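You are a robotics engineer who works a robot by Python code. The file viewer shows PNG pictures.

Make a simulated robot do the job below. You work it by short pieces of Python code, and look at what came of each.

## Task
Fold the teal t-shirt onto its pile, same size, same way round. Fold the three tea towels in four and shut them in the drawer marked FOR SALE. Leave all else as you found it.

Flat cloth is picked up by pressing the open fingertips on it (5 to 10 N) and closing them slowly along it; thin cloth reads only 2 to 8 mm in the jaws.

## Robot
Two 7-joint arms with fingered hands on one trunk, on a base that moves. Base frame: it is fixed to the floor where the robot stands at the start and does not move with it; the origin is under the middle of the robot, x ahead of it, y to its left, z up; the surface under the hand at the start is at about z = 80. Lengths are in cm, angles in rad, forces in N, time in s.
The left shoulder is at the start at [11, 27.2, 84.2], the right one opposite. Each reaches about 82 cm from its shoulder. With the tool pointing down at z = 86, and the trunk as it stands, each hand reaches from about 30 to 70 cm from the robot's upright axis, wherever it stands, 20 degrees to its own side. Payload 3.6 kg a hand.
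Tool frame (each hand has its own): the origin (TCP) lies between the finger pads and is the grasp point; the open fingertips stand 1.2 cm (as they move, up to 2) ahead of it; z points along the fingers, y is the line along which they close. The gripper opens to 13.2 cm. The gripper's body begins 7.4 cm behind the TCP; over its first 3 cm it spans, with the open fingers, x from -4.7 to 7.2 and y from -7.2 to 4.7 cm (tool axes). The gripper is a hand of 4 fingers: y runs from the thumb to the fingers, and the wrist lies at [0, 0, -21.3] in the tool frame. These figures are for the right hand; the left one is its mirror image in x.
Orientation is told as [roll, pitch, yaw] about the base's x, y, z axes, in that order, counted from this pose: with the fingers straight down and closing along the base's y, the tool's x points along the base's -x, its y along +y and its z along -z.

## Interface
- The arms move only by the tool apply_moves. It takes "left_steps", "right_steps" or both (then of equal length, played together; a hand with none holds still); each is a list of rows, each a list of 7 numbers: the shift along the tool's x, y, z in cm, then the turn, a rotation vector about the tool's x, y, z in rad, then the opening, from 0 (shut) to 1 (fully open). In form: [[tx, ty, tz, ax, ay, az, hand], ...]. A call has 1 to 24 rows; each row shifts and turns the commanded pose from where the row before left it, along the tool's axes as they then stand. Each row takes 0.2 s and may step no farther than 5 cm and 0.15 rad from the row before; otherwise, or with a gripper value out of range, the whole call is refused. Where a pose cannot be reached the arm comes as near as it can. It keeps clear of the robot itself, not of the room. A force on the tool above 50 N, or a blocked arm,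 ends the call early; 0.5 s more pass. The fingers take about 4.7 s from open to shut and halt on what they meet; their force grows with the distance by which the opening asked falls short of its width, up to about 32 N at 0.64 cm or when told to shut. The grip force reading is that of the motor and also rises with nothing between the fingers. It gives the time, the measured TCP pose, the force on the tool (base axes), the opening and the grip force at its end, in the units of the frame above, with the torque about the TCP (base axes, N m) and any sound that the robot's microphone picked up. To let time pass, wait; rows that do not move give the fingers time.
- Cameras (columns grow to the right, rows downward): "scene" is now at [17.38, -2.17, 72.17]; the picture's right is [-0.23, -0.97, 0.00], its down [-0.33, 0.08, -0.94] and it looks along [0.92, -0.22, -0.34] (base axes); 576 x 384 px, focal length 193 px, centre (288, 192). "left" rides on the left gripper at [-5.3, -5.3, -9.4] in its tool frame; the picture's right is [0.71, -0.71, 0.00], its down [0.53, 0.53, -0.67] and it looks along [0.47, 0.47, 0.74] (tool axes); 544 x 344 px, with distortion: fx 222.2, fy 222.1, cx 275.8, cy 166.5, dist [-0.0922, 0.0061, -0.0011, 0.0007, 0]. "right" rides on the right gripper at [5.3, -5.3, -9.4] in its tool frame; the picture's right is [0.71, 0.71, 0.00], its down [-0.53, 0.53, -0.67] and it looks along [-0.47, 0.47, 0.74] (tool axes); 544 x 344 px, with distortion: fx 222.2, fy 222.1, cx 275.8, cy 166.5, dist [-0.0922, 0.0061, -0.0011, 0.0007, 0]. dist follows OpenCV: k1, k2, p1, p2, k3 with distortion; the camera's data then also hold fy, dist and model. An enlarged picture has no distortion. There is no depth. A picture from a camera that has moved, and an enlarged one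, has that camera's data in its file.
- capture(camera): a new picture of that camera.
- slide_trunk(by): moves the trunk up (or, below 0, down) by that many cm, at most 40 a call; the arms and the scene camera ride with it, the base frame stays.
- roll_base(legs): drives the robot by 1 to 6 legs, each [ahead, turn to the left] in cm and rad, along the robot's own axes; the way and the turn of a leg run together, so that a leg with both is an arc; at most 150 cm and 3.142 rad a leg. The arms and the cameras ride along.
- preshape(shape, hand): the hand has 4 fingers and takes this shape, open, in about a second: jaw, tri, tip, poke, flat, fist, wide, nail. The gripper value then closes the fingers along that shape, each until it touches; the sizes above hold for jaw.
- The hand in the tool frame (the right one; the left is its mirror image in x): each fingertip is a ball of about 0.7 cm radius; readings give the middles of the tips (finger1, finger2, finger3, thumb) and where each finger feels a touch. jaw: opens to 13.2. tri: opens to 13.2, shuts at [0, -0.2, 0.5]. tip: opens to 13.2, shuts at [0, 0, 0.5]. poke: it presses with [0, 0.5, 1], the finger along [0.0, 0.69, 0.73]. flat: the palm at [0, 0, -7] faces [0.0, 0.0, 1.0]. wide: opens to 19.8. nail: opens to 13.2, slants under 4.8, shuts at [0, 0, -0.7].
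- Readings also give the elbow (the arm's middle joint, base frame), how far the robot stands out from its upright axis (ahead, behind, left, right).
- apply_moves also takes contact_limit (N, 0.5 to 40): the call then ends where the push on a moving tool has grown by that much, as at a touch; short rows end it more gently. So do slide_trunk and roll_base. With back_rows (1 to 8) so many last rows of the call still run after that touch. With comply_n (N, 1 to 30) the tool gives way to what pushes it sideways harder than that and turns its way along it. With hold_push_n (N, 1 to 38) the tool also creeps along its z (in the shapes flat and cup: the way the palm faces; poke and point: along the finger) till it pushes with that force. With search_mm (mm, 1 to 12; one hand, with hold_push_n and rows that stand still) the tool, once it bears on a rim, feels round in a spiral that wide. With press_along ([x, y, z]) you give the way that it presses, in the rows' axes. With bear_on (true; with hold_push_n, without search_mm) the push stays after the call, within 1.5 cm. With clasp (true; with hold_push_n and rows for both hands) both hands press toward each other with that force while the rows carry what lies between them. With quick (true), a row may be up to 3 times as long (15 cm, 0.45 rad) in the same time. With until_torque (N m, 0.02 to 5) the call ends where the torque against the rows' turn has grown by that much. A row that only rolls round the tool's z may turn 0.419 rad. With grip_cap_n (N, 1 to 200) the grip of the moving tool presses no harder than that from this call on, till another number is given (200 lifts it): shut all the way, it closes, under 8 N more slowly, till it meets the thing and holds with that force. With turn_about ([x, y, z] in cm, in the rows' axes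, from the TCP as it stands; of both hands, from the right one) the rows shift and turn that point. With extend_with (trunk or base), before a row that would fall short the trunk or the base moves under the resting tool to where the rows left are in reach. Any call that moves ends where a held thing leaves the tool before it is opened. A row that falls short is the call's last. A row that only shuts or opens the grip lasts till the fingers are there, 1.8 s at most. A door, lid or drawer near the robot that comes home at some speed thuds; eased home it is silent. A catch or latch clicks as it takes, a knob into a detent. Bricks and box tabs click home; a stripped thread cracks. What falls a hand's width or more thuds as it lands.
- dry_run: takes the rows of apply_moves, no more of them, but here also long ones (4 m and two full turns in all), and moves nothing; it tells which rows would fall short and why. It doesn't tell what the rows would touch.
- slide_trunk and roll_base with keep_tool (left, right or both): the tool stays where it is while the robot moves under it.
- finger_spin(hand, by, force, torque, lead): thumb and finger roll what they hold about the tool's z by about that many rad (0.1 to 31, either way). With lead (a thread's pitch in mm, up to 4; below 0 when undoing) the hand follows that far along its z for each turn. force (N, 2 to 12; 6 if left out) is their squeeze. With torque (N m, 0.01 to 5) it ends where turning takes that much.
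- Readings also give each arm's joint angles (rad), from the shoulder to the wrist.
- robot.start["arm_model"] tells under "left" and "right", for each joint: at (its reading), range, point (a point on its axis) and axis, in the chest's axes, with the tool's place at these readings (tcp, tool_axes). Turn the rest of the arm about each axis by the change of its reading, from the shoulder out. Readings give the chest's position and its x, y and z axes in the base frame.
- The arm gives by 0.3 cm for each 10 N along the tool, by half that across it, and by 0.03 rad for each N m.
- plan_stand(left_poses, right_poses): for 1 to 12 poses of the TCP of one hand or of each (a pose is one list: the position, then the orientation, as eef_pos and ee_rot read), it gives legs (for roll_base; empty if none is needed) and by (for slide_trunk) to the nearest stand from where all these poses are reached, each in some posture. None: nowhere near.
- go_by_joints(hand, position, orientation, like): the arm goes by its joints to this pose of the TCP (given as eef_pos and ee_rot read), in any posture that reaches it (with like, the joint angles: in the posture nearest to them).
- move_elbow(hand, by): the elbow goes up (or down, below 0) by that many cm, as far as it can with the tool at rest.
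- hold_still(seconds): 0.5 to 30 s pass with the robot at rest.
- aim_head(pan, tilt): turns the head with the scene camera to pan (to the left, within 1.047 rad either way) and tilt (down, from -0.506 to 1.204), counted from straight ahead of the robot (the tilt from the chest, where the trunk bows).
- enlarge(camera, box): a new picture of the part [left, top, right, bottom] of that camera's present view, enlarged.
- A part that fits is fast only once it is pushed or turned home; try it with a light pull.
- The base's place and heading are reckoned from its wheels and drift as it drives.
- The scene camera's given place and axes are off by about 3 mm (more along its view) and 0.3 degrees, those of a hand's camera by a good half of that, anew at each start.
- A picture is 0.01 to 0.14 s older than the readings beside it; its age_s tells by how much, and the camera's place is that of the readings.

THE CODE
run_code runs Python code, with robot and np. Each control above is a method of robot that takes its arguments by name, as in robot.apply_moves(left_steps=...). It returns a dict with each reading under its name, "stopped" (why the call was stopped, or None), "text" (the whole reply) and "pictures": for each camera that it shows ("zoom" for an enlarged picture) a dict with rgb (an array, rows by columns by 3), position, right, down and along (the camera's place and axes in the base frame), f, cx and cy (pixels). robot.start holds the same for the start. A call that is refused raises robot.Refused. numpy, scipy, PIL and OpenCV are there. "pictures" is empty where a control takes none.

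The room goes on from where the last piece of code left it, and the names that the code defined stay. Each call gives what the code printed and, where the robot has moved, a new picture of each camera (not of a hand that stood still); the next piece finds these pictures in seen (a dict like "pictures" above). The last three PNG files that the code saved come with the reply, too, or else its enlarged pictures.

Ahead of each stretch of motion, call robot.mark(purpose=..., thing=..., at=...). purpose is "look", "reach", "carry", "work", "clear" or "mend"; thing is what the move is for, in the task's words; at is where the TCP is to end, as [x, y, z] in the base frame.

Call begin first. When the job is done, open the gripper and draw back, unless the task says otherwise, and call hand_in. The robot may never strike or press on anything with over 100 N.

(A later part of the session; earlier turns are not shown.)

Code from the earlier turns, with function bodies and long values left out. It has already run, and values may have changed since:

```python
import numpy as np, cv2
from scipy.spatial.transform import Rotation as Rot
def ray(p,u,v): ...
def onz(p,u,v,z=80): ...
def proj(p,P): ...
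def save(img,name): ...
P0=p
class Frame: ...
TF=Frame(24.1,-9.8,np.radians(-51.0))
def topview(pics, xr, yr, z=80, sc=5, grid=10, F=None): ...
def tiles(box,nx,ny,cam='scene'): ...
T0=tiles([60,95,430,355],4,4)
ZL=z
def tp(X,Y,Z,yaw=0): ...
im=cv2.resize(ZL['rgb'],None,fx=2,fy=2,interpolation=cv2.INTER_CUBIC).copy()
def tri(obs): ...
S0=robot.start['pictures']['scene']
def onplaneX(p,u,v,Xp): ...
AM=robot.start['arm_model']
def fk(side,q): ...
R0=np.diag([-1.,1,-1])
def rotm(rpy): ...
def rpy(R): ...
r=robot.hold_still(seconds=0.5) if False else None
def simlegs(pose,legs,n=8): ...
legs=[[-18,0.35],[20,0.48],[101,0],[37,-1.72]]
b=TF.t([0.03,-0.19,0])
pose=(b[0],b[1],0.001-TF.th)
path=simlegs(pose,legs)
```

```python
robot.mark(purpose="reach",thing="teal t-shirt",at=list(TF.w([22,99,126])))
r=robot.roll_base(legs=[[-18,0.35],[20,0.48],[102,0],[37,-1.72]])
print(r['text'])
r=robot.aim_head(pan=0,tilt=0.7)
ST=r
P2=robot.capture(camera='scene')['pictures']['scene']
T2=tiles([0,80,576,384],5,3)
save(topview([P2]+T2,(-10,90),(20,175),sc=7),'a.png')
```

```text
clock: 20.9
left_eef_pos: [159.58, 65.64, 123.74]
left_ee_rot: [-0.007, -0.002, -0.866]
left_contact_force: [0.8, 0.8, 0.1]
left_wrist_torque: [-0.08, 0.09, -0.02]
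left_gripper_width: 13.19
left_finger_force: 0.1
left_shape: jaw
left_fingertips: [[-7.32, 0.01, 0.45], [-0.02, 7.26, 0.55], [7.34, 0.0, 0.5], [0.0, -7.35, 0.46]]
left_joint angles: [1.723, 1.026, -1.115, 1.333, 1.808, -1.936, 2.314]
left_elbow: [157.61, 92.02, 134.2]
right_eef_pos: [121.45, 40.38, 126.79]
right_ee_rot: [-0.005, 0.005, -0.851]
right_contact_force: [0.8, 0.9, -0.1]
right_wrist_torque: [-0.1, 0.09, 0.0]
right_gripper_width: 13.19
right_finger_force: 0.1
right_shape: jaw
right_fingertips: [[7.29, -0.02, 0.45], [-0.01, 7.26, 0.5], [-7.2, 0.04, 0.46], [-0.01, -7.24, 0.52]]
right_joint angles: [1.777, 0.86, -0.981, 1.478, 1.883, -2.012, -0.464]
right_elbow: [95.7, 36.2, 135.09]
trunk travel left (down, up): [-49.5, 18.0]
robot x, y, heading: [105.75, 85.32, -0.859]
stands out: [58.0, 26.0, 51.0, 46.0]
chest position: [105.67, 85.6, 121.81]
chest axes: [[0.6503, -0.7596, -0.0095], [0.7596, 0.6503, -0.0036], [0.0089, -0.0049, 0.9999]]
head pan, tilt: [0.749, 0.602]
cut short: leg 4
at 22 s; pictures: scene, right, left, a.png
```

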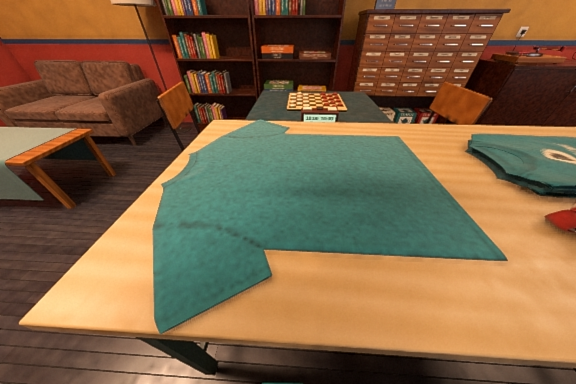

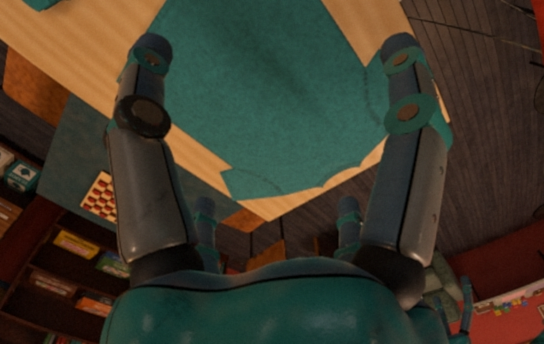

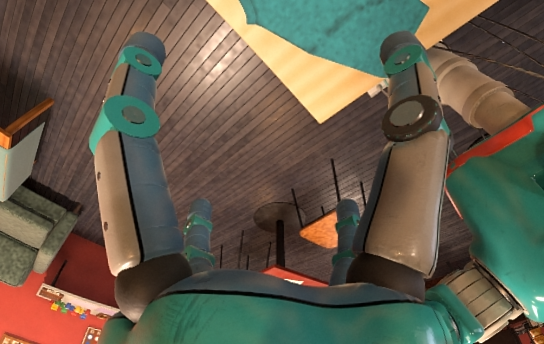

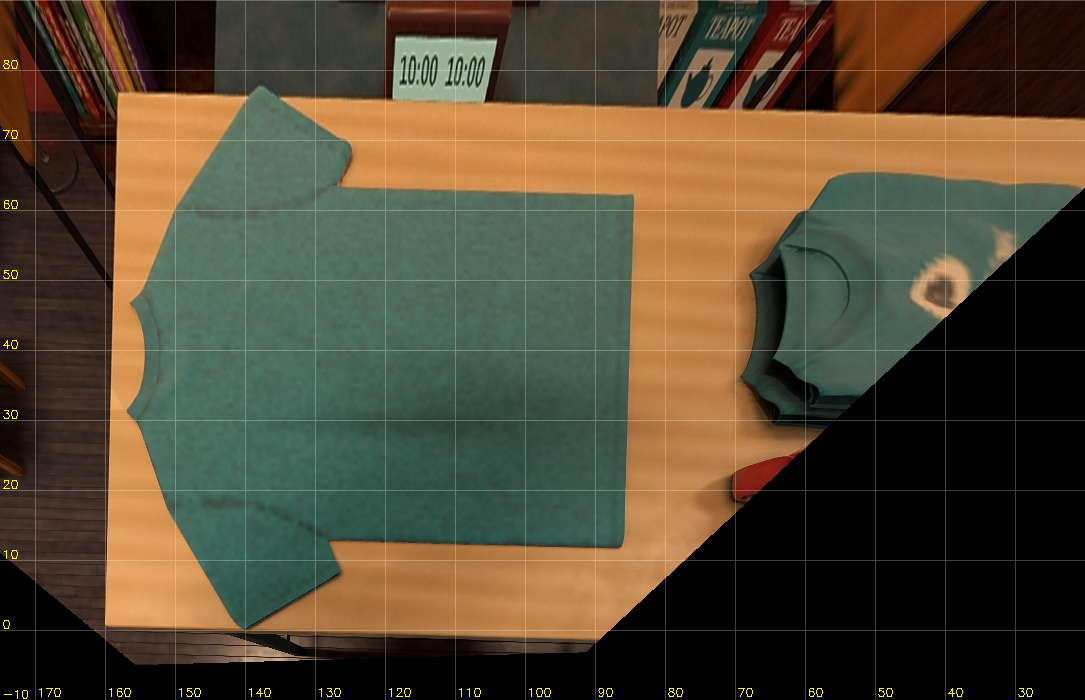

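```python
def refit(F,pa,pb,ref,refnew):
    # pa,pb: two points (old frame) along the front edge (pb at larger Y); ref: a point in the old frame, refnew: its true coords
    d=np.array(pb[:2])-np.array(pa[:2]); dth=-np.arctan2(d[0],d[1])
    th=F.th+dth; G=Frame(0,0,th); o=F.w([ref[0],ref[1],0])-G.w([refnew[0],refnew[1],0])
    return Frame(o[0],o[1],th)
TF0=TF
TF=refit(TF,(-1.3,92),(0.6,160),(0.6,160),(0,160))
print(TF.o,TF.th)
def basepose(s=None):
    s=s or ST; x,y,h=s['robot x, y, heading']; b=TF.t([x,y,0]); return np.array([b[0],b[1],h-TF.th])
print(basepose())
im=topview([P2]+T2,(-5,80),(75,165),sc=11,grid=5,z=80.3)
save(im,'a.png')
def teal_mask(im):
    f=im.astype(float); return ((f[...,1]>f[...,0]*1.0)&(f[...,1]>25)).astype(np.uint8)
def outline(pics,xr,yr,z=80.3,maskf=teal_mask,sc=10,eps=0.5):
    im=topview(pics,xr,yr,sc=sc,grid=0,z=z); m=maskf(cv2.GaussianBlur(im,(5,5),0))
    m=cv2.morphologyEx(m,cv2.MORPH_OPEN,np.ones((5,5),np.uint8))
    cs,_=cv2.findContours(m,cv2.RETR_EXTERNAL,cv2.CHAIN_APPROX_NONE); c=max(cs,key=cv2.contourArea)
    a=cv2.approxPolyDP(c,eps*sc,True)[:,0]
    return np.stack([xr[1]-(a[:,1]+.5)/sc,yr[1]-(a[:,0]+.5)/sc],1)
print(outline([P2]+T2,(-2,75),(78,160)))
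```

```text
[21.71 -6.75  0.  ] -0.9180518270793628
[-22.39 122.12   0.06]
[[ 74.95 141.45]
 [ 59.25 151.05]
 [ 48.05 155.15]
 [ 45.85 156.95]
 [ 42.05 155.35]
 [ 37.65 154.85]
 [ 33.75 155.35]
 [ 30.65 157.15]
 [ 27.65 155.15]
 [ 15.95 150.75]
 [  1.45 141.65]
 [  0.05 139.65]
 [  7.95 127.05]
 [  8.75 126.65]
 [ 12.95 128.25]
 [ 13.25  87.05]
 [ 62.55  86.75]
 [ 62.65 127.85]
 [ 63.35 128.65]
 [ 67.55 126.85]
 [ 69.15 127.35]
 [ 74.95 136.85]]
at 22 s; pictures: a.png
```

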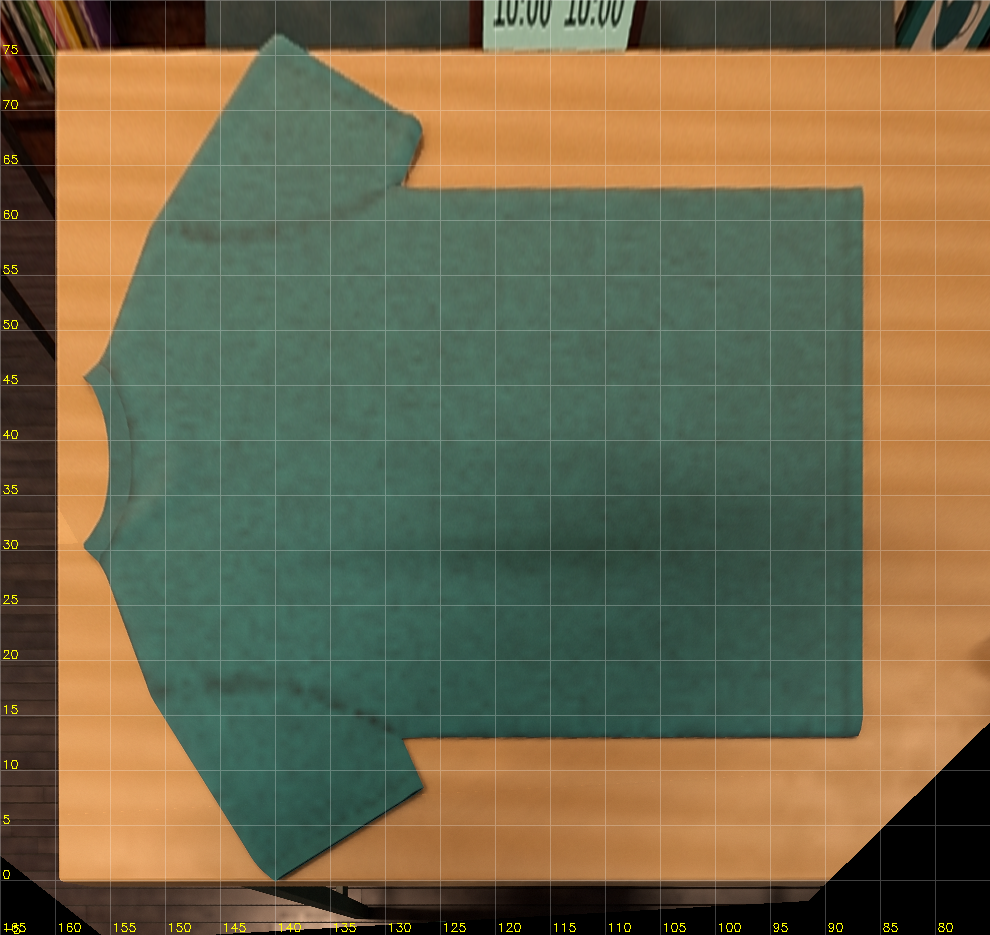

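```python
robot.mark(purpose="look",thing="pile of teal t-shirts",at=list(ST['right_eef_pos']))
ST=robot.aim_head(pan=-0.7,tilt=0.6)
P3=robot.capture(camera='scene')['pictures']['scene']
u,v=proj(P3,TF.w([45,50,83])); print(u,v)
Z3=robot.enlarge(camera='scene',box=[int(u-70),int(v-47),int(u+70),int(v+47)])['pictures']['zoom']
save(cv2.resize(Z3['rgb'],None,fx=2,fy=2,interpolation=cv2.INTER_CUBIC),'a.png')
T3=tiles([150,100,500,300],3,3)
save(topview([P3]+T3,(20,70),(25,80),z=85,sc=14,grid=5),'b.png')
save(topview([P0]+T0,(20,70),(25,80),z=85,sc=14,grid=5,F=TF0),'c.png')
```

```text
339.00320541082635 138.5328816235408
at 24 s; pictures: scene, a.png, b.png, c.png
```

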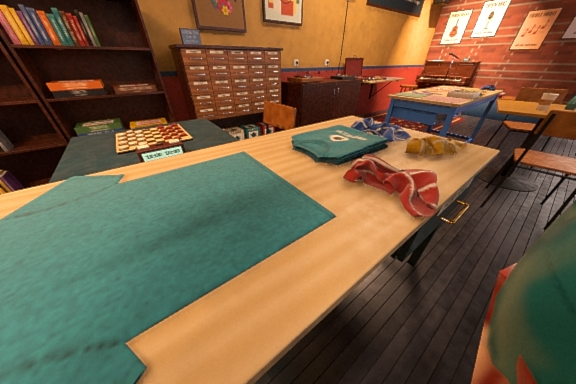

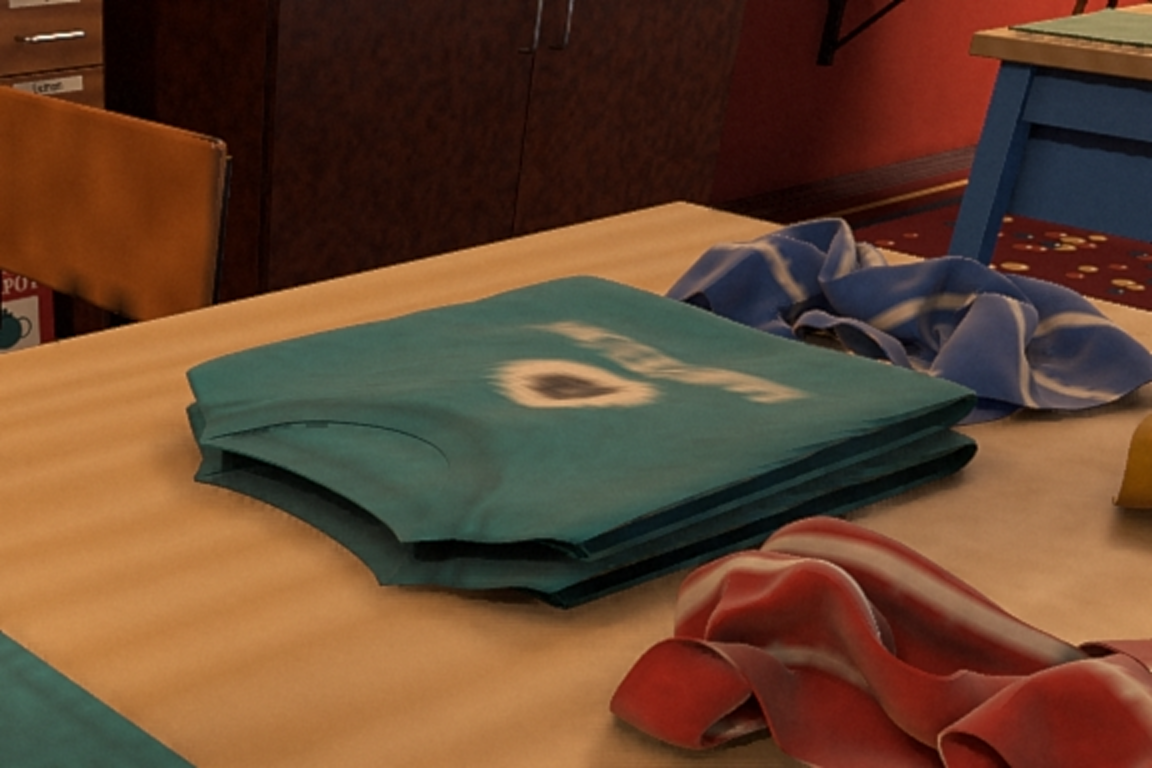

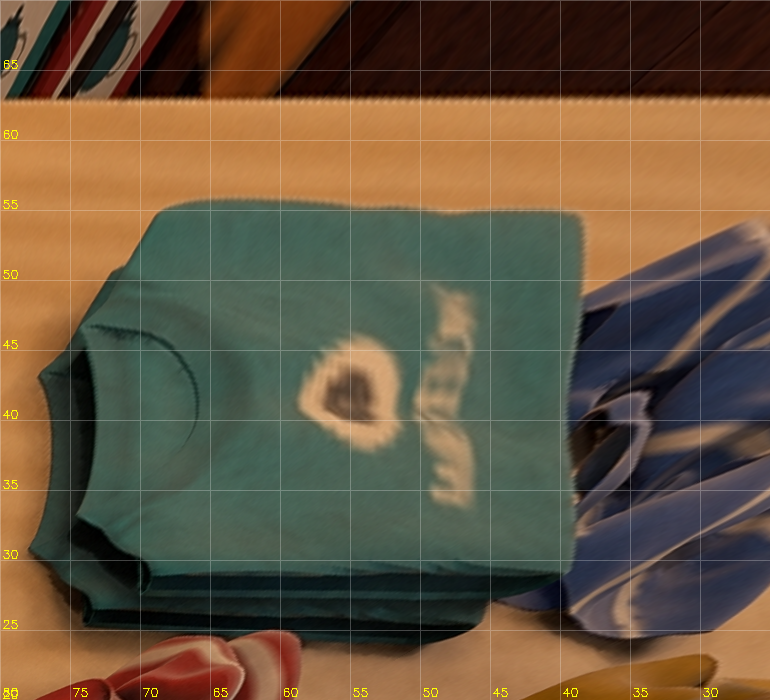

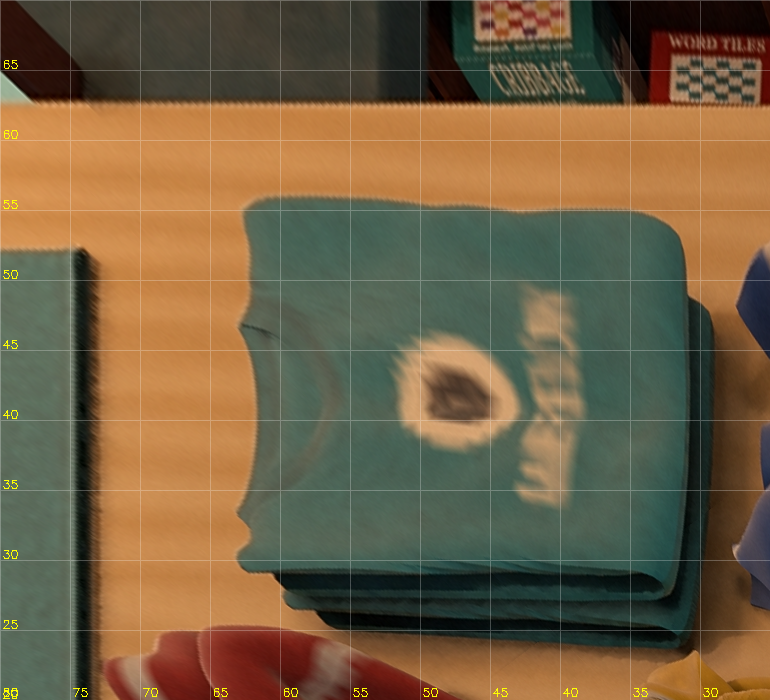

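```python
from scipy.spatial.transform import Slerp
def ori(yaw=0,tx=0,ty=0):
    # degrees; yaw about table z, then lean so that the fingers point toward +X by tx and toward +Y by ty (rotation vector)
    return Rot.from_rotvec(np.radians([ty,-tx,0])).as_matrix()@Rot.from_euler('z',np.radians(yaw)).as_matrix()@R0
def pose(side,s=None):
    s=s or ST
    return TF.t(s[side+'_eef_pos']), TF.R.T@rotm(s[side+'_ee_rot'])
GR={'left':1.0,'right':1.0}
def interp(starts,keys,step,rstep):
    sides=[k for k in keys if keys[k] is not None]; n=len(keys[sides[0]])
    cur={k:starts[k] for k in sides}; out={k:[] for k in sides}
    for i in range(n):
        m=1
        for k in sides:
            p,R,g=keys[k][i][:3]
            m=max(m,int(np.ceil(np.linalg.norm(np.array(p)-cur[k][0])/step-1e-6)),int(np.ceil(Rot.from_matrix(cur[k][1].T@R).magnitude()/rstep-1e-6)))
        for k in sides:
            p,R,g=keys[k][i][:3]; p=np.array(p,float); rv=Rot.from_matrix(cur[k][1].T@R).as_rotvec()
            for j in range(1,m+1):
                out[k].append((cur[k][0]+(p-cur[k][0])*j/m,cur[k][1]@Rot.from_rotvec(rv*j/m).as_matrix(),g))
            cur[k]=(p,R)
    return out
def torows(start,wps):
    p0,Ra=start; rows=[]
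    for p,R,g in wps:
        rows.append([float(x) for x in (*(Ra.T@(p-p0)),*Rot.from_matrix(Ra.T@R).as_rotvec(),g)]); p0,Ra=p,R
    return rows
def brief(s=None):
    s=s or ST
    for k in ('left','right'):
        p,R=pose(k,s)
        print(k[0].upper(),p,'z',R[:,2],'y',R[:,1],'F',np.array(s[k+'_contact_force'])@TF.R,'w',s[k+'_gripper_width'],'gf',s[k+'_finger_force'],'q',np.array(s[k+'_joint angles']))
    print('base',basepose(s),'chest z',s['chest position'][2],'t',s['clock'],'stopped',s['stopped'])
    known=('clock','left_','right_','trunk travel','robot x','stands out','chest','head pan')
    for l in s['text'].split('\n'):
        if not l.startswith(known) or 'touch' in l: print('   >',l)
def move(L=None,R=None,step=4.5,rstep=0.14,quiet=False,**kw):
    global ST
    st={k:pose(k) for k in ('left','right')}
    w=interp(st,{'left':L,'right':R},step,rstep)
    rows={k:torows(st[k],w[k]) for k in w}; n=len(next(iter(rows.values())))
    nc=int(np.ceil(n/24)); sz=int(np.ceil(n/nc))
    for i in range(0,n,sz):
        ST=robot.apply_moves(**{k+'_steps':rows[k][i:i+sz] for k in rows},**kw)
        for k in rows: GR[k]=rows[k][min(n,i+sz)-1][6]
        if ST['stopped']: break
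    if not quiet: brief()
    return ST
def dry(L=None,R=None):
    st={k:pose(k) for k in ('left','right')}
    a={k+'_steps':torows(st[k],[(np.array(p,float),Rm,g) for p,Rm,g in v]) for k,v in (('left',L),('right',R)) if v is not None}
    r=robot.dry_run(**a); print(r['text']); return r
def mark(purpose,thing,at): robot.mark(purpose=purpose,thing=thing,at=[float(x) for x in TF.w(at)])
mark('reach','teal t-shirt',[14,91,81])
ST=robot.aim_head(pan=0,tilt=0.65)
ST=robot.preshape(shape='tip',hand='left')
ST=robot.preshape(shape='tip',hand='right')
ST=robot.slide_trunk(by=-8)
print(ST['text'])
dry(L=[([3.5,136.5,90],ori(30),.4),([3.5,136.5,81.5],ori(30),.4)],R=[([14.3,91,90],ori(0),.4),([14.3,91,81.5],ori(0),.4)])
```

```text
clock: 28.7
left_eef_pos: [159.38, 65.23, 115.77]
left_ee_rot: [-0.005, 0.0, -0.864]
left_contact_force: [0.3, -0.1, -0.1]
left_wrist_torque: [0.01, 0.03, 0.01]
left_gripper_width: 13.19
left_finger_force: 0.0
left_shape: tip
left_fingertips: [[-9.52, -0.01, -0.98], [-0.02, 7.26, 0.55], [9.61, -0.01, -0.98], [0.0, -7.35, 0.46]]
left_joint angles: [1.663, 1.012, -0.97, 1.358, 1.74, -2.007, 2.346]
left_elbow: [158.29, 91.3, 124.51]
right_eef_pos: [121.26, 39.95, 118.68]
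right_ee_rot: [-0.004, 0.01, -0.848]
right_contact_force: [0.1, -0.9, 0.0]
right_wrist_torque: [0.12, 0.02, 0.0]
right_gripper_width: 13.19
right_finger_force: 0.0
right_shape: tip
right_fingertips: [[9.26, -0.02, -0.6], [-0.01, 7.26, 0.5], [-9.28, 0.05, -0.69], [-0.01, -7.24, 0.52]]
right_joint angles: [1.803, 0.873, -0.991, 1.497, 1.901, -2.005, -0.454]
right_elbow: [95.79, 35.8, 127.41]
trunk travel left (down, up): [-41.5, 26.0]
robot x, y, heading: [105.13, 85.21, -0.857]
stands out: [61.0, 25.0, 52.0, 47.0]
chest position: [105.69, 84.78, 113.91]
chest axes: [[0.6501, -0.7592, -0.0321], [0.7595, 0.6505, 0.0], [0.0209, -0.0244, 0.9995]]
head pan, tilt: [0.0, 0.651]
left hand would fall short: row 2 (row 2: the arm would meet the robot's body; short by 6.2 cm and 0.0 rad; another posture of the arm reaches the last pose; with extend_with the robot looks for a place from which the rows are in reach)
left fingertips at the last pose, as now bent (base frame): [[141.2, 69.8, 82.6], [135.2, 80.2, 81.1], [123.5, 77.2, 82.5], [129.5, 66.8, 81.0]]
right fingertips at the last pose, as now bent (base frame): [[97.2, 44.6, 82.1], [108.5, 41.6, 81.0], [108.4, 29.8, 82.2], [97.0, 32.8, 81.0]]
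at 29 s; pictures: scene, right, left
```

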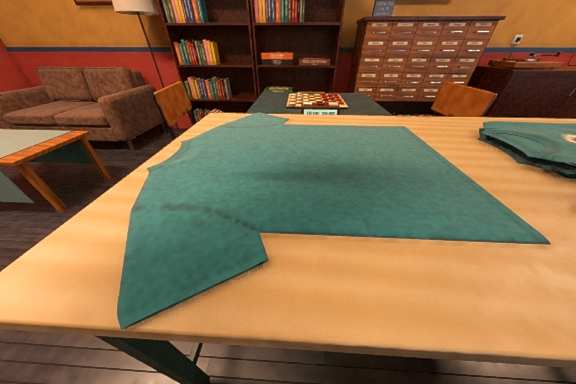

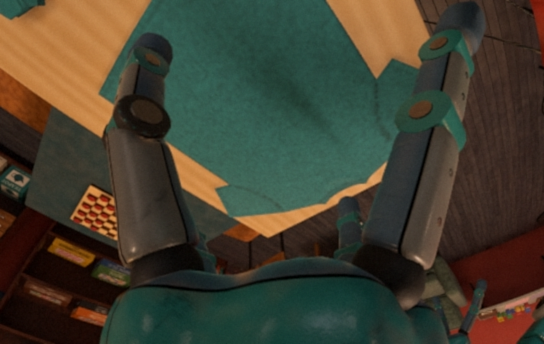

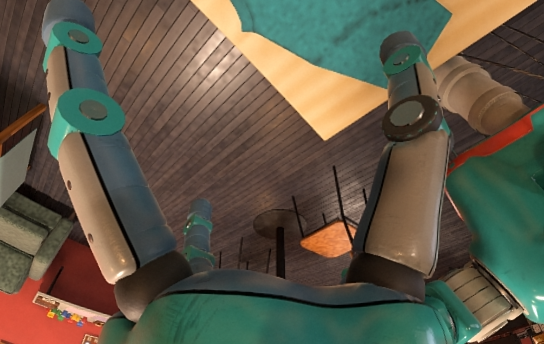

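```python
def dq(L=None,R=None):
    st={k:pose(k) for k in ('left','right')}
    a={k+'_steps':torows(st[k],[(np.array(p,float),Rm,g) for p,Rm,g in v]) for k,v in (('left',L),('right',R)) if v is not None}
    t=robot.dry_run(**a)['text']
    return ' | '.join(l for l in t.split('\n') if 'fingertips' not in l)
for yaw in (30,0,-30,-60,-90,-150,90):
  for tx in (0,-10):
    print(yaw,tx,dq(L=[([15,140,100],ori(yaw/2,tx),.4),([3.5,136.5,88],ori(yaw,tx),.4),([3.5,136.5,81.5],ori(yaw,tx),.4)]))
```

```text
30 0 left hand would fall short: row 3 (row 3: the arm would meet the robot's body; short by 6.2 cm and 0.0 rad; another posture of the arm reaches the last pose; with extend_with the robot looks for a place from which the rows are in reach)
30 -10 left hand would fall short: row 3 (row 3: the arm would meet the robot's body; short by 1.5 cm and 0.0 rad; another posture of the arm reaches the last pose; with extend_with the robot looks for a place from which the rows are in reach)
0 0 left hand would fall short: row 3 (row 3: the arm would meet the robot's body; short by 6.1 cm and 0.0 rad; another posture of the arm reaches the last pose; with extend_with the robot looks for a place from which the rows are in reach)
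0 -10 every row is in reach
-30 0 every row is in reach
-30 -10 every row is in reach
-60 0 every row is in reach
-60 -10 every row is in reach
-90 0 every row is in reach
-90 -10 every row is in reach
-150 0 every row is in reach
-150 -10 every row is in reach
90 0 left hand would fall short: row 2, 3 (row 2: joint 3, 7 at its end (1 is at the shoulder); short by 16.6 cm and 0.768 rad; another posture of the arm reaches the last pose; with extend_with the robot looks for a place from which the rows are in reach)
90 -10 left hand would fall short: row 2, 3 (row 2: joint 3, 5, 7 at its end (1 is at the shoulder); short by 14.1 cm and 0.646 rad; another posture of the arm reaches the last pose; with extend_with the robot looks for a place from which the rows are in reach)
at 29 s; pictures: scene
```

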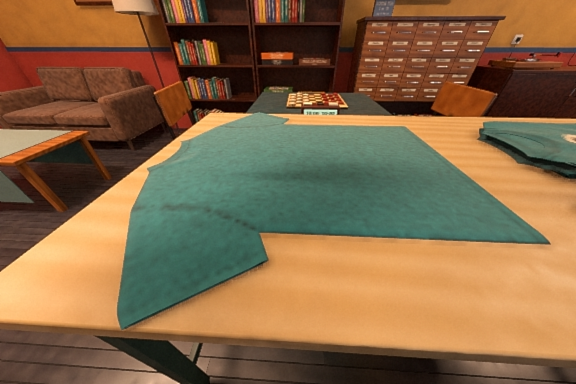

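```python
mark('reach','teal t-shirt near sleeve and hem corner',[14.5,92,81.5])
L=[([14,141,99],ori(-95),.46),([4,136.7,87],ori(-147),.46)]
R=[([17,95,99],ori(0),.46),([14.5,92,87],ori(0),.46)]
print(dq(L,R))
move(L,R)
print(ST['left_fingertips'],ST['right_fingertips'])
def cap(c): return robot.capture(camera=c)['pictures'][c]
def tips(side,s=None):
    s=s or ST; p,R=pose(side,s); return np.array(s[side+'_fingertips'])@R.T+p
def handviews(xr_l=None,z=80.3,rad=14,sc=22):
    ims=[]
    for k in ('left','right'):
        pc=cap(k); p,R=pose(k)
        xr=(p[0]-rad,p[0]+rad); yr=(p[1]-rad,p[1]+rad)
        im=topview([pc],xr,yr,z=z,sc=sc,grid=5)
        for t in tips(k): cv2.circle(im,(int((yr[1]-t[1])*sc),int((xr[1]-t[0])*sc)),int(.7*sc),(255,0,255),1)
        ims.append(im[:int(2*rad*sc)-1,:int(2*rad*sc)-1])
    return np.hstack(ims)
save(handviews(),'a.png')
```

```text
every row is in reach
L [  3.97 136.88  87.13] z [ 0.  0. -1.] y [ 0.54 -0.84  0.  ] F [ 0.26  0.18 -0.2 ] w 5.97 gf 0.1 q [ 1.26  0.78 -1.34  2.39  1.32 -1.55  0.8 ]
R [14.46 92.11 87.12] z [ 0.  0. -1.] y [0.01 1.   0.  ] F [0.48 0.14 0.  ] w 6.0 gf 0.1 q [ 1.17  1.42 -1.35  2.24  1.46 -1.28 -0.42]
base [-22.39 122.12   0.06] chest z 113.83 t 34.0 stopped None
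   > left joints allow a turn about the tool's z of: [3.84, -2.269]
   > right joints allow a turn about the tool's z of: [3.316, -2.443]
[[-9.46, 0.01, -0.86], [-0.09, 3.66, 0.55], [9.73, -0.1, -1.0], [0.08, -3.66, 0.5]] [[9.62, 0.05, -0.96], [0.02, 3.72, 0.48], [-9.62, 0.01, -0.88], [0.04, -3.64, 0.48]]
at 34 s; pictures: scene, right, left, a.png
```

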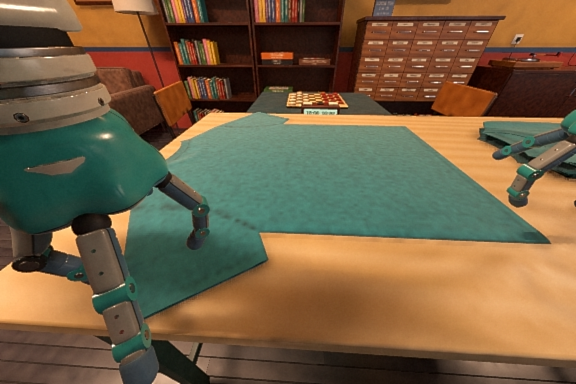

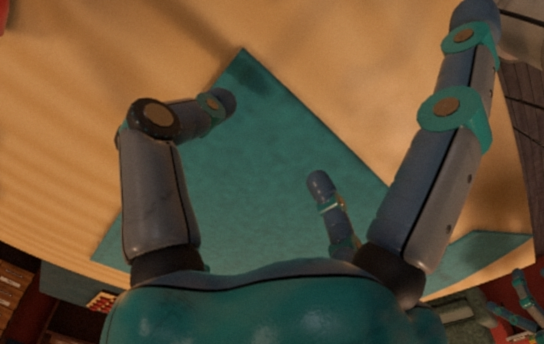

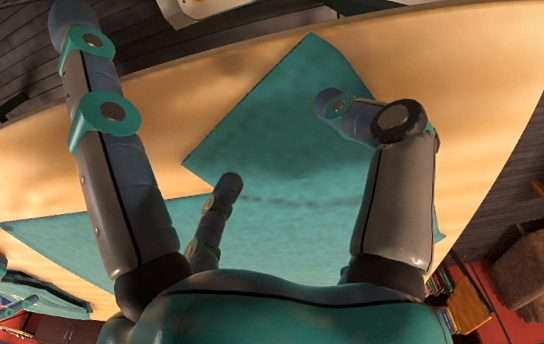

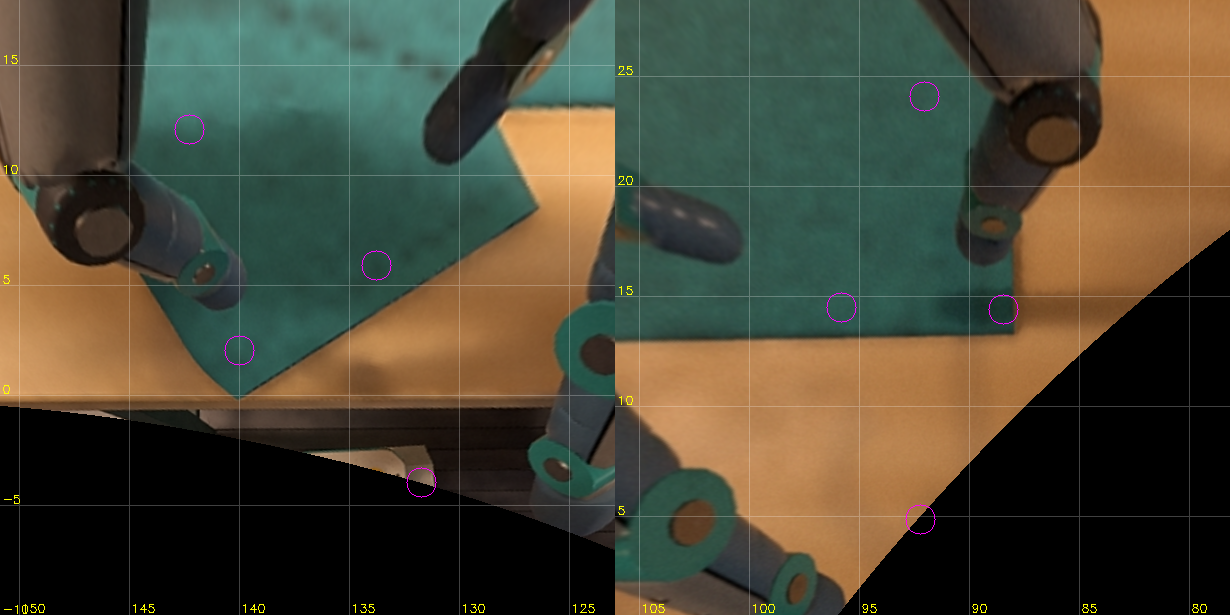

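```python
move(L=[([4.1,136.6,82.3],ori(-147),.46)],R=[([14.6,93.0,82.3],ori(0),.46)],step=2.5,quiet=True)
ST=robot.apply_moves(left_steps=[[0,0,0,0,0,0,.46]]*5,right_steps=[[0,0,0,0,0,0,.46]]*5,hold_push_n=7)
brief()
n=16
gs=np.linspace(.46,0,n+1)[1:]
ST=robot.apply_moves(left_steps=[[0,0,0,0,0,0,float(g)] for g in gs]+[[0,0,0,0,0,0,0]]*4,right_steps=[[0,2.8/n,0,0,0,0,float(g)] for g in gs]+[[0,0,0,0,0,0,0]]*4,hold_push_n=7)
GR={'left':0,'right':0}
brief()
print(ST['left_fingertips'],ST['right_fingertips'])
```

```text
L [  4.09 136.57  81.45] z [-0. -0. -1.] y [ 0.55 -0.84  0.  ] F [0.9  0.19 7.9 ] w 6.04 gf 0.1 q [ 1.16  0.73 -1.45  2.3   1.15 -1.49  0.76]
R [14.57 93.02 81.17] z [ 0.01 -0.   -1.  ] y [-0.  1. -0.] F [0.98 0.13 3.4 ] w 6.04 gf 0.0 q [ 1.07  1.31 -1.41  2.17  1.29 -1.21 -0.38]
base [-22.39 122.12   0.06] chest z 113.84 t 36.1 stopped None
   > left joints allow a turn about the tool's z of: [4.363, -2.443]
   > right joints allow a turn about the tool's z of: [3.491, -2.618]
L [  4.09 136.61  81.12] z [-0.01  0.   -1.  ] y [ 0.55 -0.84 -0.  ] F [-0.04  0.28  2.4 ] w 1.52 gf 32.5 q [ 1.16  0.73 -1.45  2.29  1.15 -1.49  0.76]
R [14.64 95.83 81.09] z [ 0.   -0.01 -1.  ] y [-0.    1.   -0.01] F [-0.03  0.78  4.8 ] w 5.21 gf 0.0 q [ 1.09  1.22 -1.41  2.16  1.28 -1.26 -0.3 ]
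base [-22.39 122.12   0.06] chest z 113.82 t 40.0 stopped stopped in row 17 (right hand): the held thing left the tool; the commanded pose is now the measured one
   > left joints allow a turn about the tool's z of: [4.363, -2.443]
   > right joints allow a turn about the tool's z of: [3.316, -2.793]
   > stopped in row 17 (right hand): the held thing left the tool; the commanded pose is now the measured one
[[-7.73, -0.08, 0.34], [0.02, 0.25, 0.14], [8.03, -0.02, 0.19], [-0.02, -1.1, 0.17]] [[9.5, -0.05, -0.85], [0.02, -0.62, 0.62], [-9.21, 0.0, -0.56], [0.04, -3.08, 0.5]]
at 40 s; pictures: scene, right, left
```

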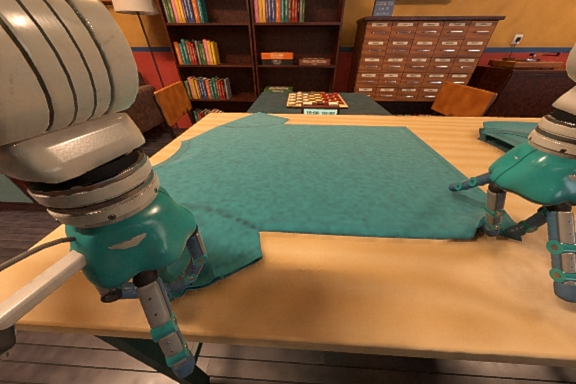

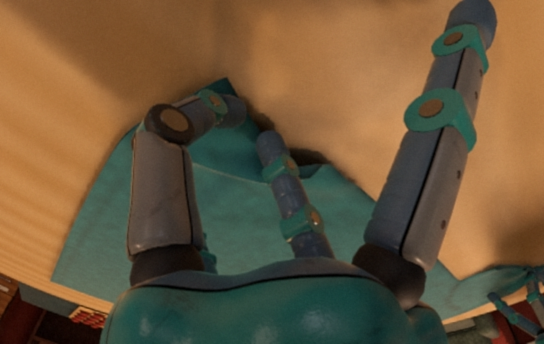

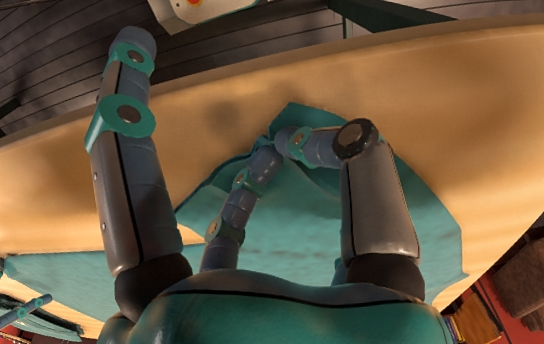

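```python
print(ST['text'])
def zoom(c,box,name=None,f=1.5):
    z=robot.enlarge(camera=c,box=[int(b) for b in box])['pictures']['zoom']
    if name: save(cv2.resize(z['rgb'],None,fx=f,fy=f,interpolation=cv2.INTER_CUBIC),name)
    return z
zoom('left',[160,80,420,250],'a.png');zoom('right',[140,60,400,230],'b.png');zoom('scene',[430,170,550,260],'c.png');
```

```text
clock: 40.0
left_eef_pos: [132.72, 72.97, 81.12]
left_ee_rot: [-0.005, -0.004, 2.8]
left_contact_force: [0.2, 0.2, 2.4]
left_wrist_torque: [0.01, 0.0, 0.0]
left_gripper_width: 1.52
left_finger_force: 32.5
left_shape: tip
left_fingertips: [[-7.73, -0.08, 0.34], [0.02, 0.25, 0.14], [8.03, -0.02, 0.19], [-0.02, -1.1, 0.17]]
left_joint angles: [1.159, 0.728, -1.45, 2.295, 1.152, -1.489, 0.759]
left_elbow: [156.99, 88.19, 106.19]
right_eef_pos: [106.73, 39.82, 81.09]
right_ee_rot: [-0.01, 0.0, -0.916]
right_contact_force: [0.6, 0.5, 4.8]
right_wrist_torque: [-0.05, 0.07, 0.0]
right_gripper_width: 5.21
right_finger_force: 0.0
right_shape: tip
right_fingertips: [[9.5, -0.05, -0.85], [0.02, -0.62, 0.62], [-9.21, 0.0, -0.56], [0.04, -3.08, 0.5]]
right_joint angles: [1.094, 1.22, -1.405, 2.164, 1.285, -1.265, -0.3]
right_elbow: [80.4, 33.21, 112.19]
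left joints allow a turn about the tool's z of: [4.363, -2.443]
right joints allow a turn about the tool's z of: [3.316, -2.793]
trunk travel left (down, up): [-41.6, 26.0]
robot x, y, heading: [105.13, 85.21, -0.857]
stands out: [46.0, 26.0, 48.0, 60.0]
chest position: [105.69, 84.79, 113.82]
chest axes: [[0.65, -0.7593, -0.0324], [0.7597, 0.6503, -0.0001], [0.0211, -0.0245, 0.9995]]
head pan, tilt: [0.0, 0.651]
stopped in row 17 (right hand): the held thing left the tool; the commanded pose is now the measured one
at 40 s; pictures: a.png, b.png, c.png
```

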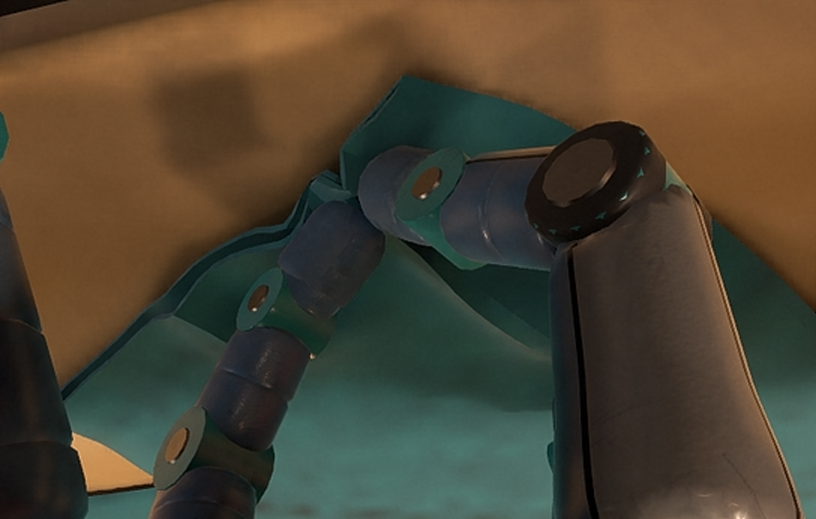

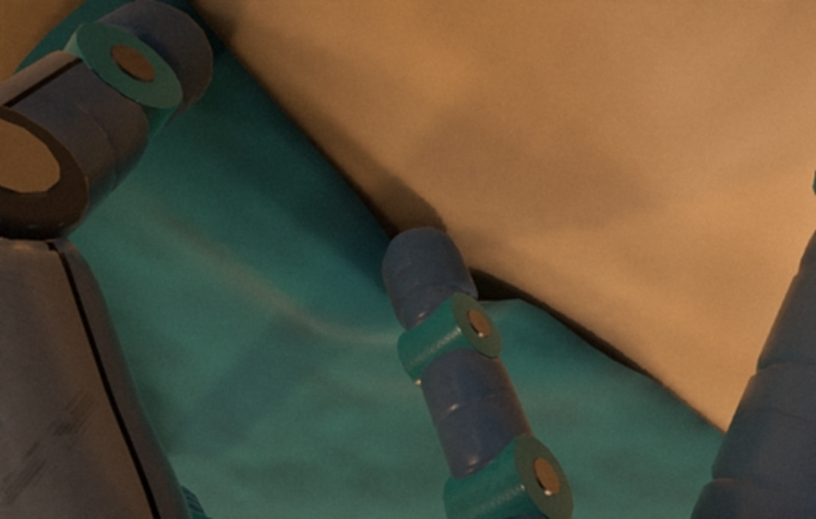

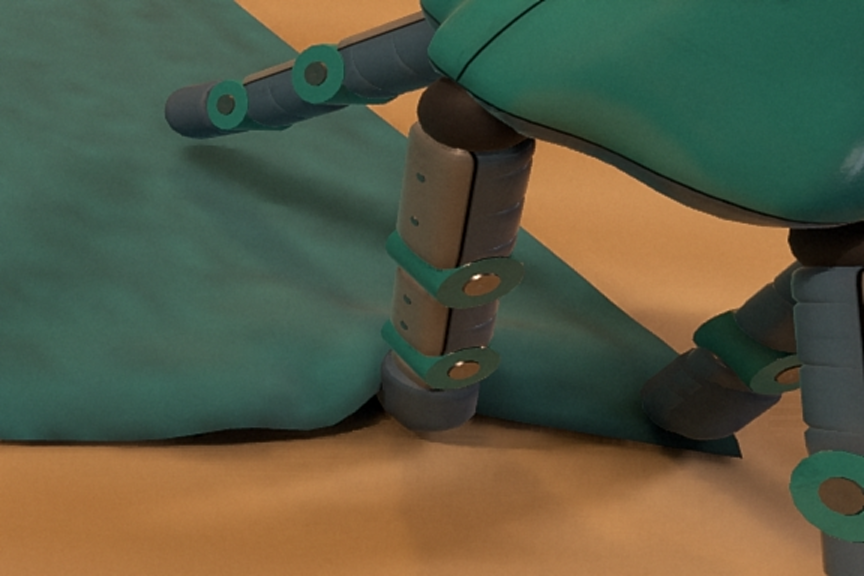

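```python
ST=robot.hold_still(seconds=0.5); brief(); print(ST['left_fingertips'],ST['right_fingertips'])
save(handviews(),'a.png')
```

```text
L [  4.12 136.61  81.13] z [-0.  0. -1.] y [ 0.54 -0.84 -0.  ] F [0.08 0.44 2.3 ] w 1.52 gf 32.3 q [ 1.16  0.73 -1.45  2.29  1.15 -1.49  0.76]
R [14.62 95.77 80.99] z [-0.   -0.01 -1.  ] y [-0.    1.   -0.01] F [ 0.06 -0.42  1.8 ] w 3.31 gf 0.1 q [ 1.09  1.22 -1.41  2.16  1.28 -1.26 -0.3 ]
base [-22.39 122.12   0.06] chest z 113.82 t 40.8 stopped None
[[-7.59, -0.05, 0.31], [0.02, 0.25, 0.14], [7.8, 0.02, 0.3], [-0.02, -1.1, 0.17]] [[9.59, 0.04, -0.85], [-0.04, -0.51, 0.49], [-9.21, 0.0, -0.56], [0.0, -4.81, 0.49]]
at 41 s; pictures: scene, right, a.png
```

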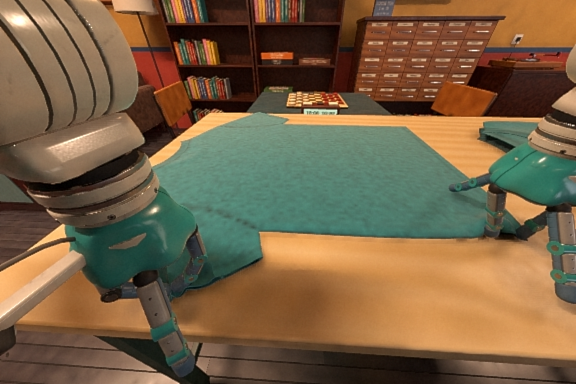

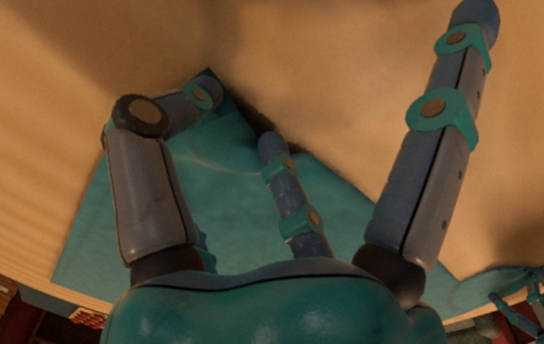

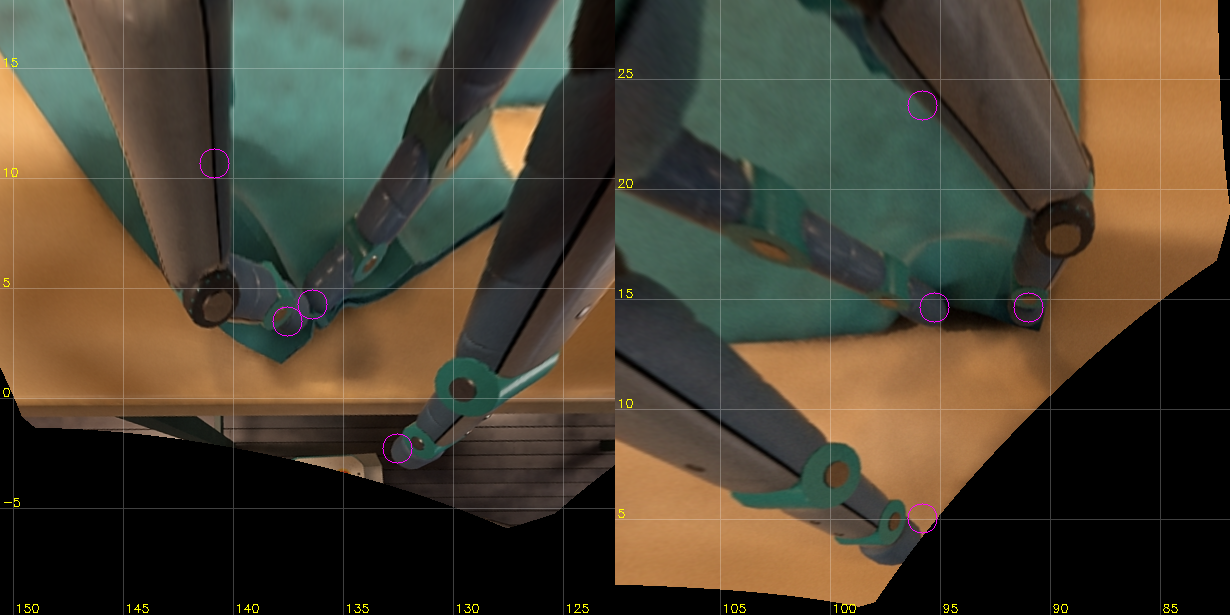

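```python
mark('mend','teal t-shirt near hem corner',[15.8,94.5,81.2])
move(L=[([4.1,136.6,83],ori(-147),0),([3.5,136.6,85],ori(-147),0),([3.5,136.6,85],ori(-147),0)],
     R=[([14.8,95.5,83.5],ori(0),.48),([15.8,94.5,84],ori(0),.48),([15.8,94.5,84],ori(0),.48)],step=1.0)
print(ST['left_fingertips'],ST['right_fingertips'])
save(handviews(),'a.png')
```

```text
L [  3.5  136.6   84.95] z [-0.01  0.   -1.  ] y [ 0.55 -0.84 -0.  ] F [ 0.14  0.02 -0.5 ] w 1.52 gf 32.1 q [ 1.22  0.75 -1.38  2.37  1.25 -1.54  0.81]
R [15.79 94.49 84.  ] z [-0. -0. -1.] y [-0.  1.  0.] F [ 0.3 -0.1  0.2] w 6.27 gf 0.1 q [ 1.13  1.29 -1.36  2.16  1.38 -1.28 -0.38]
base [-22.39 122.12   0.06] chest z 113.83 t 43.0 stopped None
   > left joints allow a turn about the tool's z of: [4.014, -2.269]
   > right joints allow a turn about the tool's z of: [3.316, -2.618]
[[-7.59, -0.05, 0.31], [0.02, 0.25, 0.14], [7.58, -0.05, 0.39], [-0.02, -1.1, 0.17]] [[9.59, 0.04, -0.85], [0.04, 3.87, 0.49], [-9.19, 0.1, -0.51], [-0.04, -3.78, 0.65]]
at 43 s; pictures: scene, right, left, a.png
```

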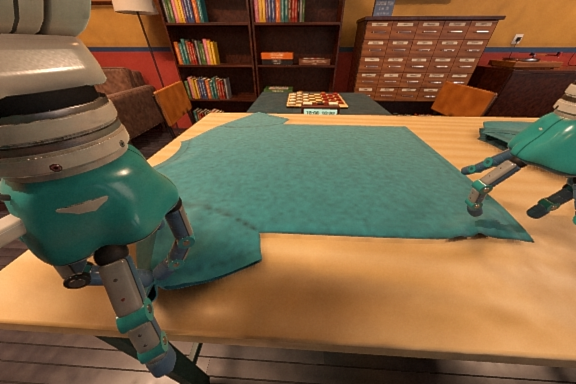

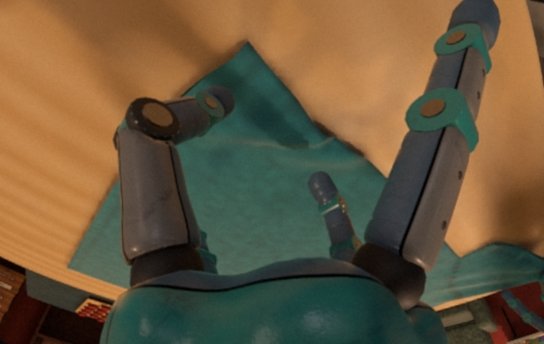

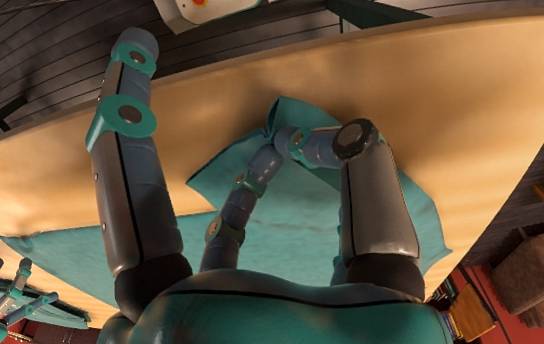

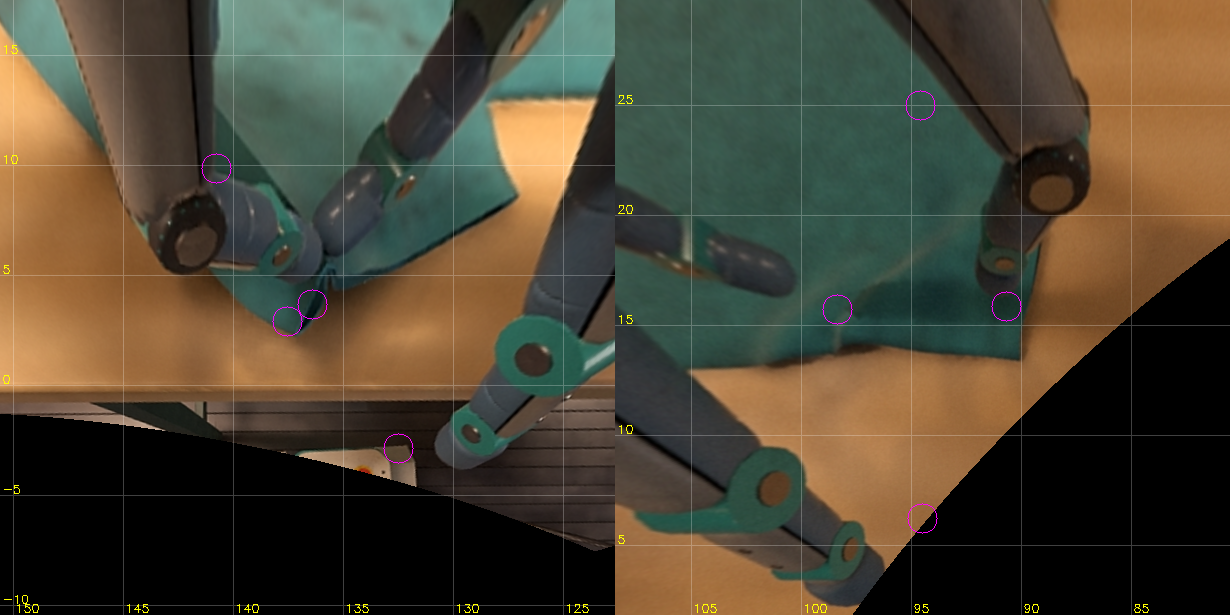

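```python
def pinch(sides,g0,push=7,n=14,wait=6):
    global ST
    if isinstance(sides,str): sides=[sides]
    ST=robot.apply_moves(**{k+'_steps':[[0,0,0,0,0,0,g0]]*wait+[[0,0,0,0,0,0,float(g)] for g in np.linspace(g0,0,n+1)[1:]]+[[0,0,0,0,0,0,0]]*min(4,24-n-wait) for k in sides},hold_push_n=push)
    for k in sides: GR[k]=0
    brief()
    for k in sides: print(k,ST[k+'_fingertips'])
move(R=[([15.7,94.8,81.6],ori(0),.48)],step=2.5,quiet=True)
pinch('right',.48)
save(handviews(),'a.png')
```

```text
L [  3.48 136.58  84.95] z [-0.01  0.   -1.  ] y [ 0.55 -0.84 -0.  ] F [ 0.58 -0.07 -0.4 ] w 1.52 gf 32.1 q [ 1.22  0.75 -1.38  2.37  1.25 -1.54  0.81]
R [15.71 94.7  81.07] z [ 0.01 -0.01 -1.  ] y [-0.    1.   -0.01] F [-0.25 -1.32  5.4 ] w 7.33 gf 0.0 q [ 1.08  1.24 -1.39  2.13  1.3  -1.25 -0.35]
base [-22.39 122.12   0.06] chest z 113.83 t 48.0 stopped stopped in row 11 (right hand): the held thing left the tool; the commanded pose is now the measured one
   > right joints allow a turn about the tool's z of: [3.665, -2.618]
   > stopped in row 11 (right hand): the held thing left the tool; the commanded pose is now the measured one
right [[9.15, 0.02, -0.59], [-0.02, 1.89, 0.4], [-9.09, 0.04, -0.44], [0.0, -2.55, 0.53]]
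at 48 s; pictures: scene, right, a.png
```

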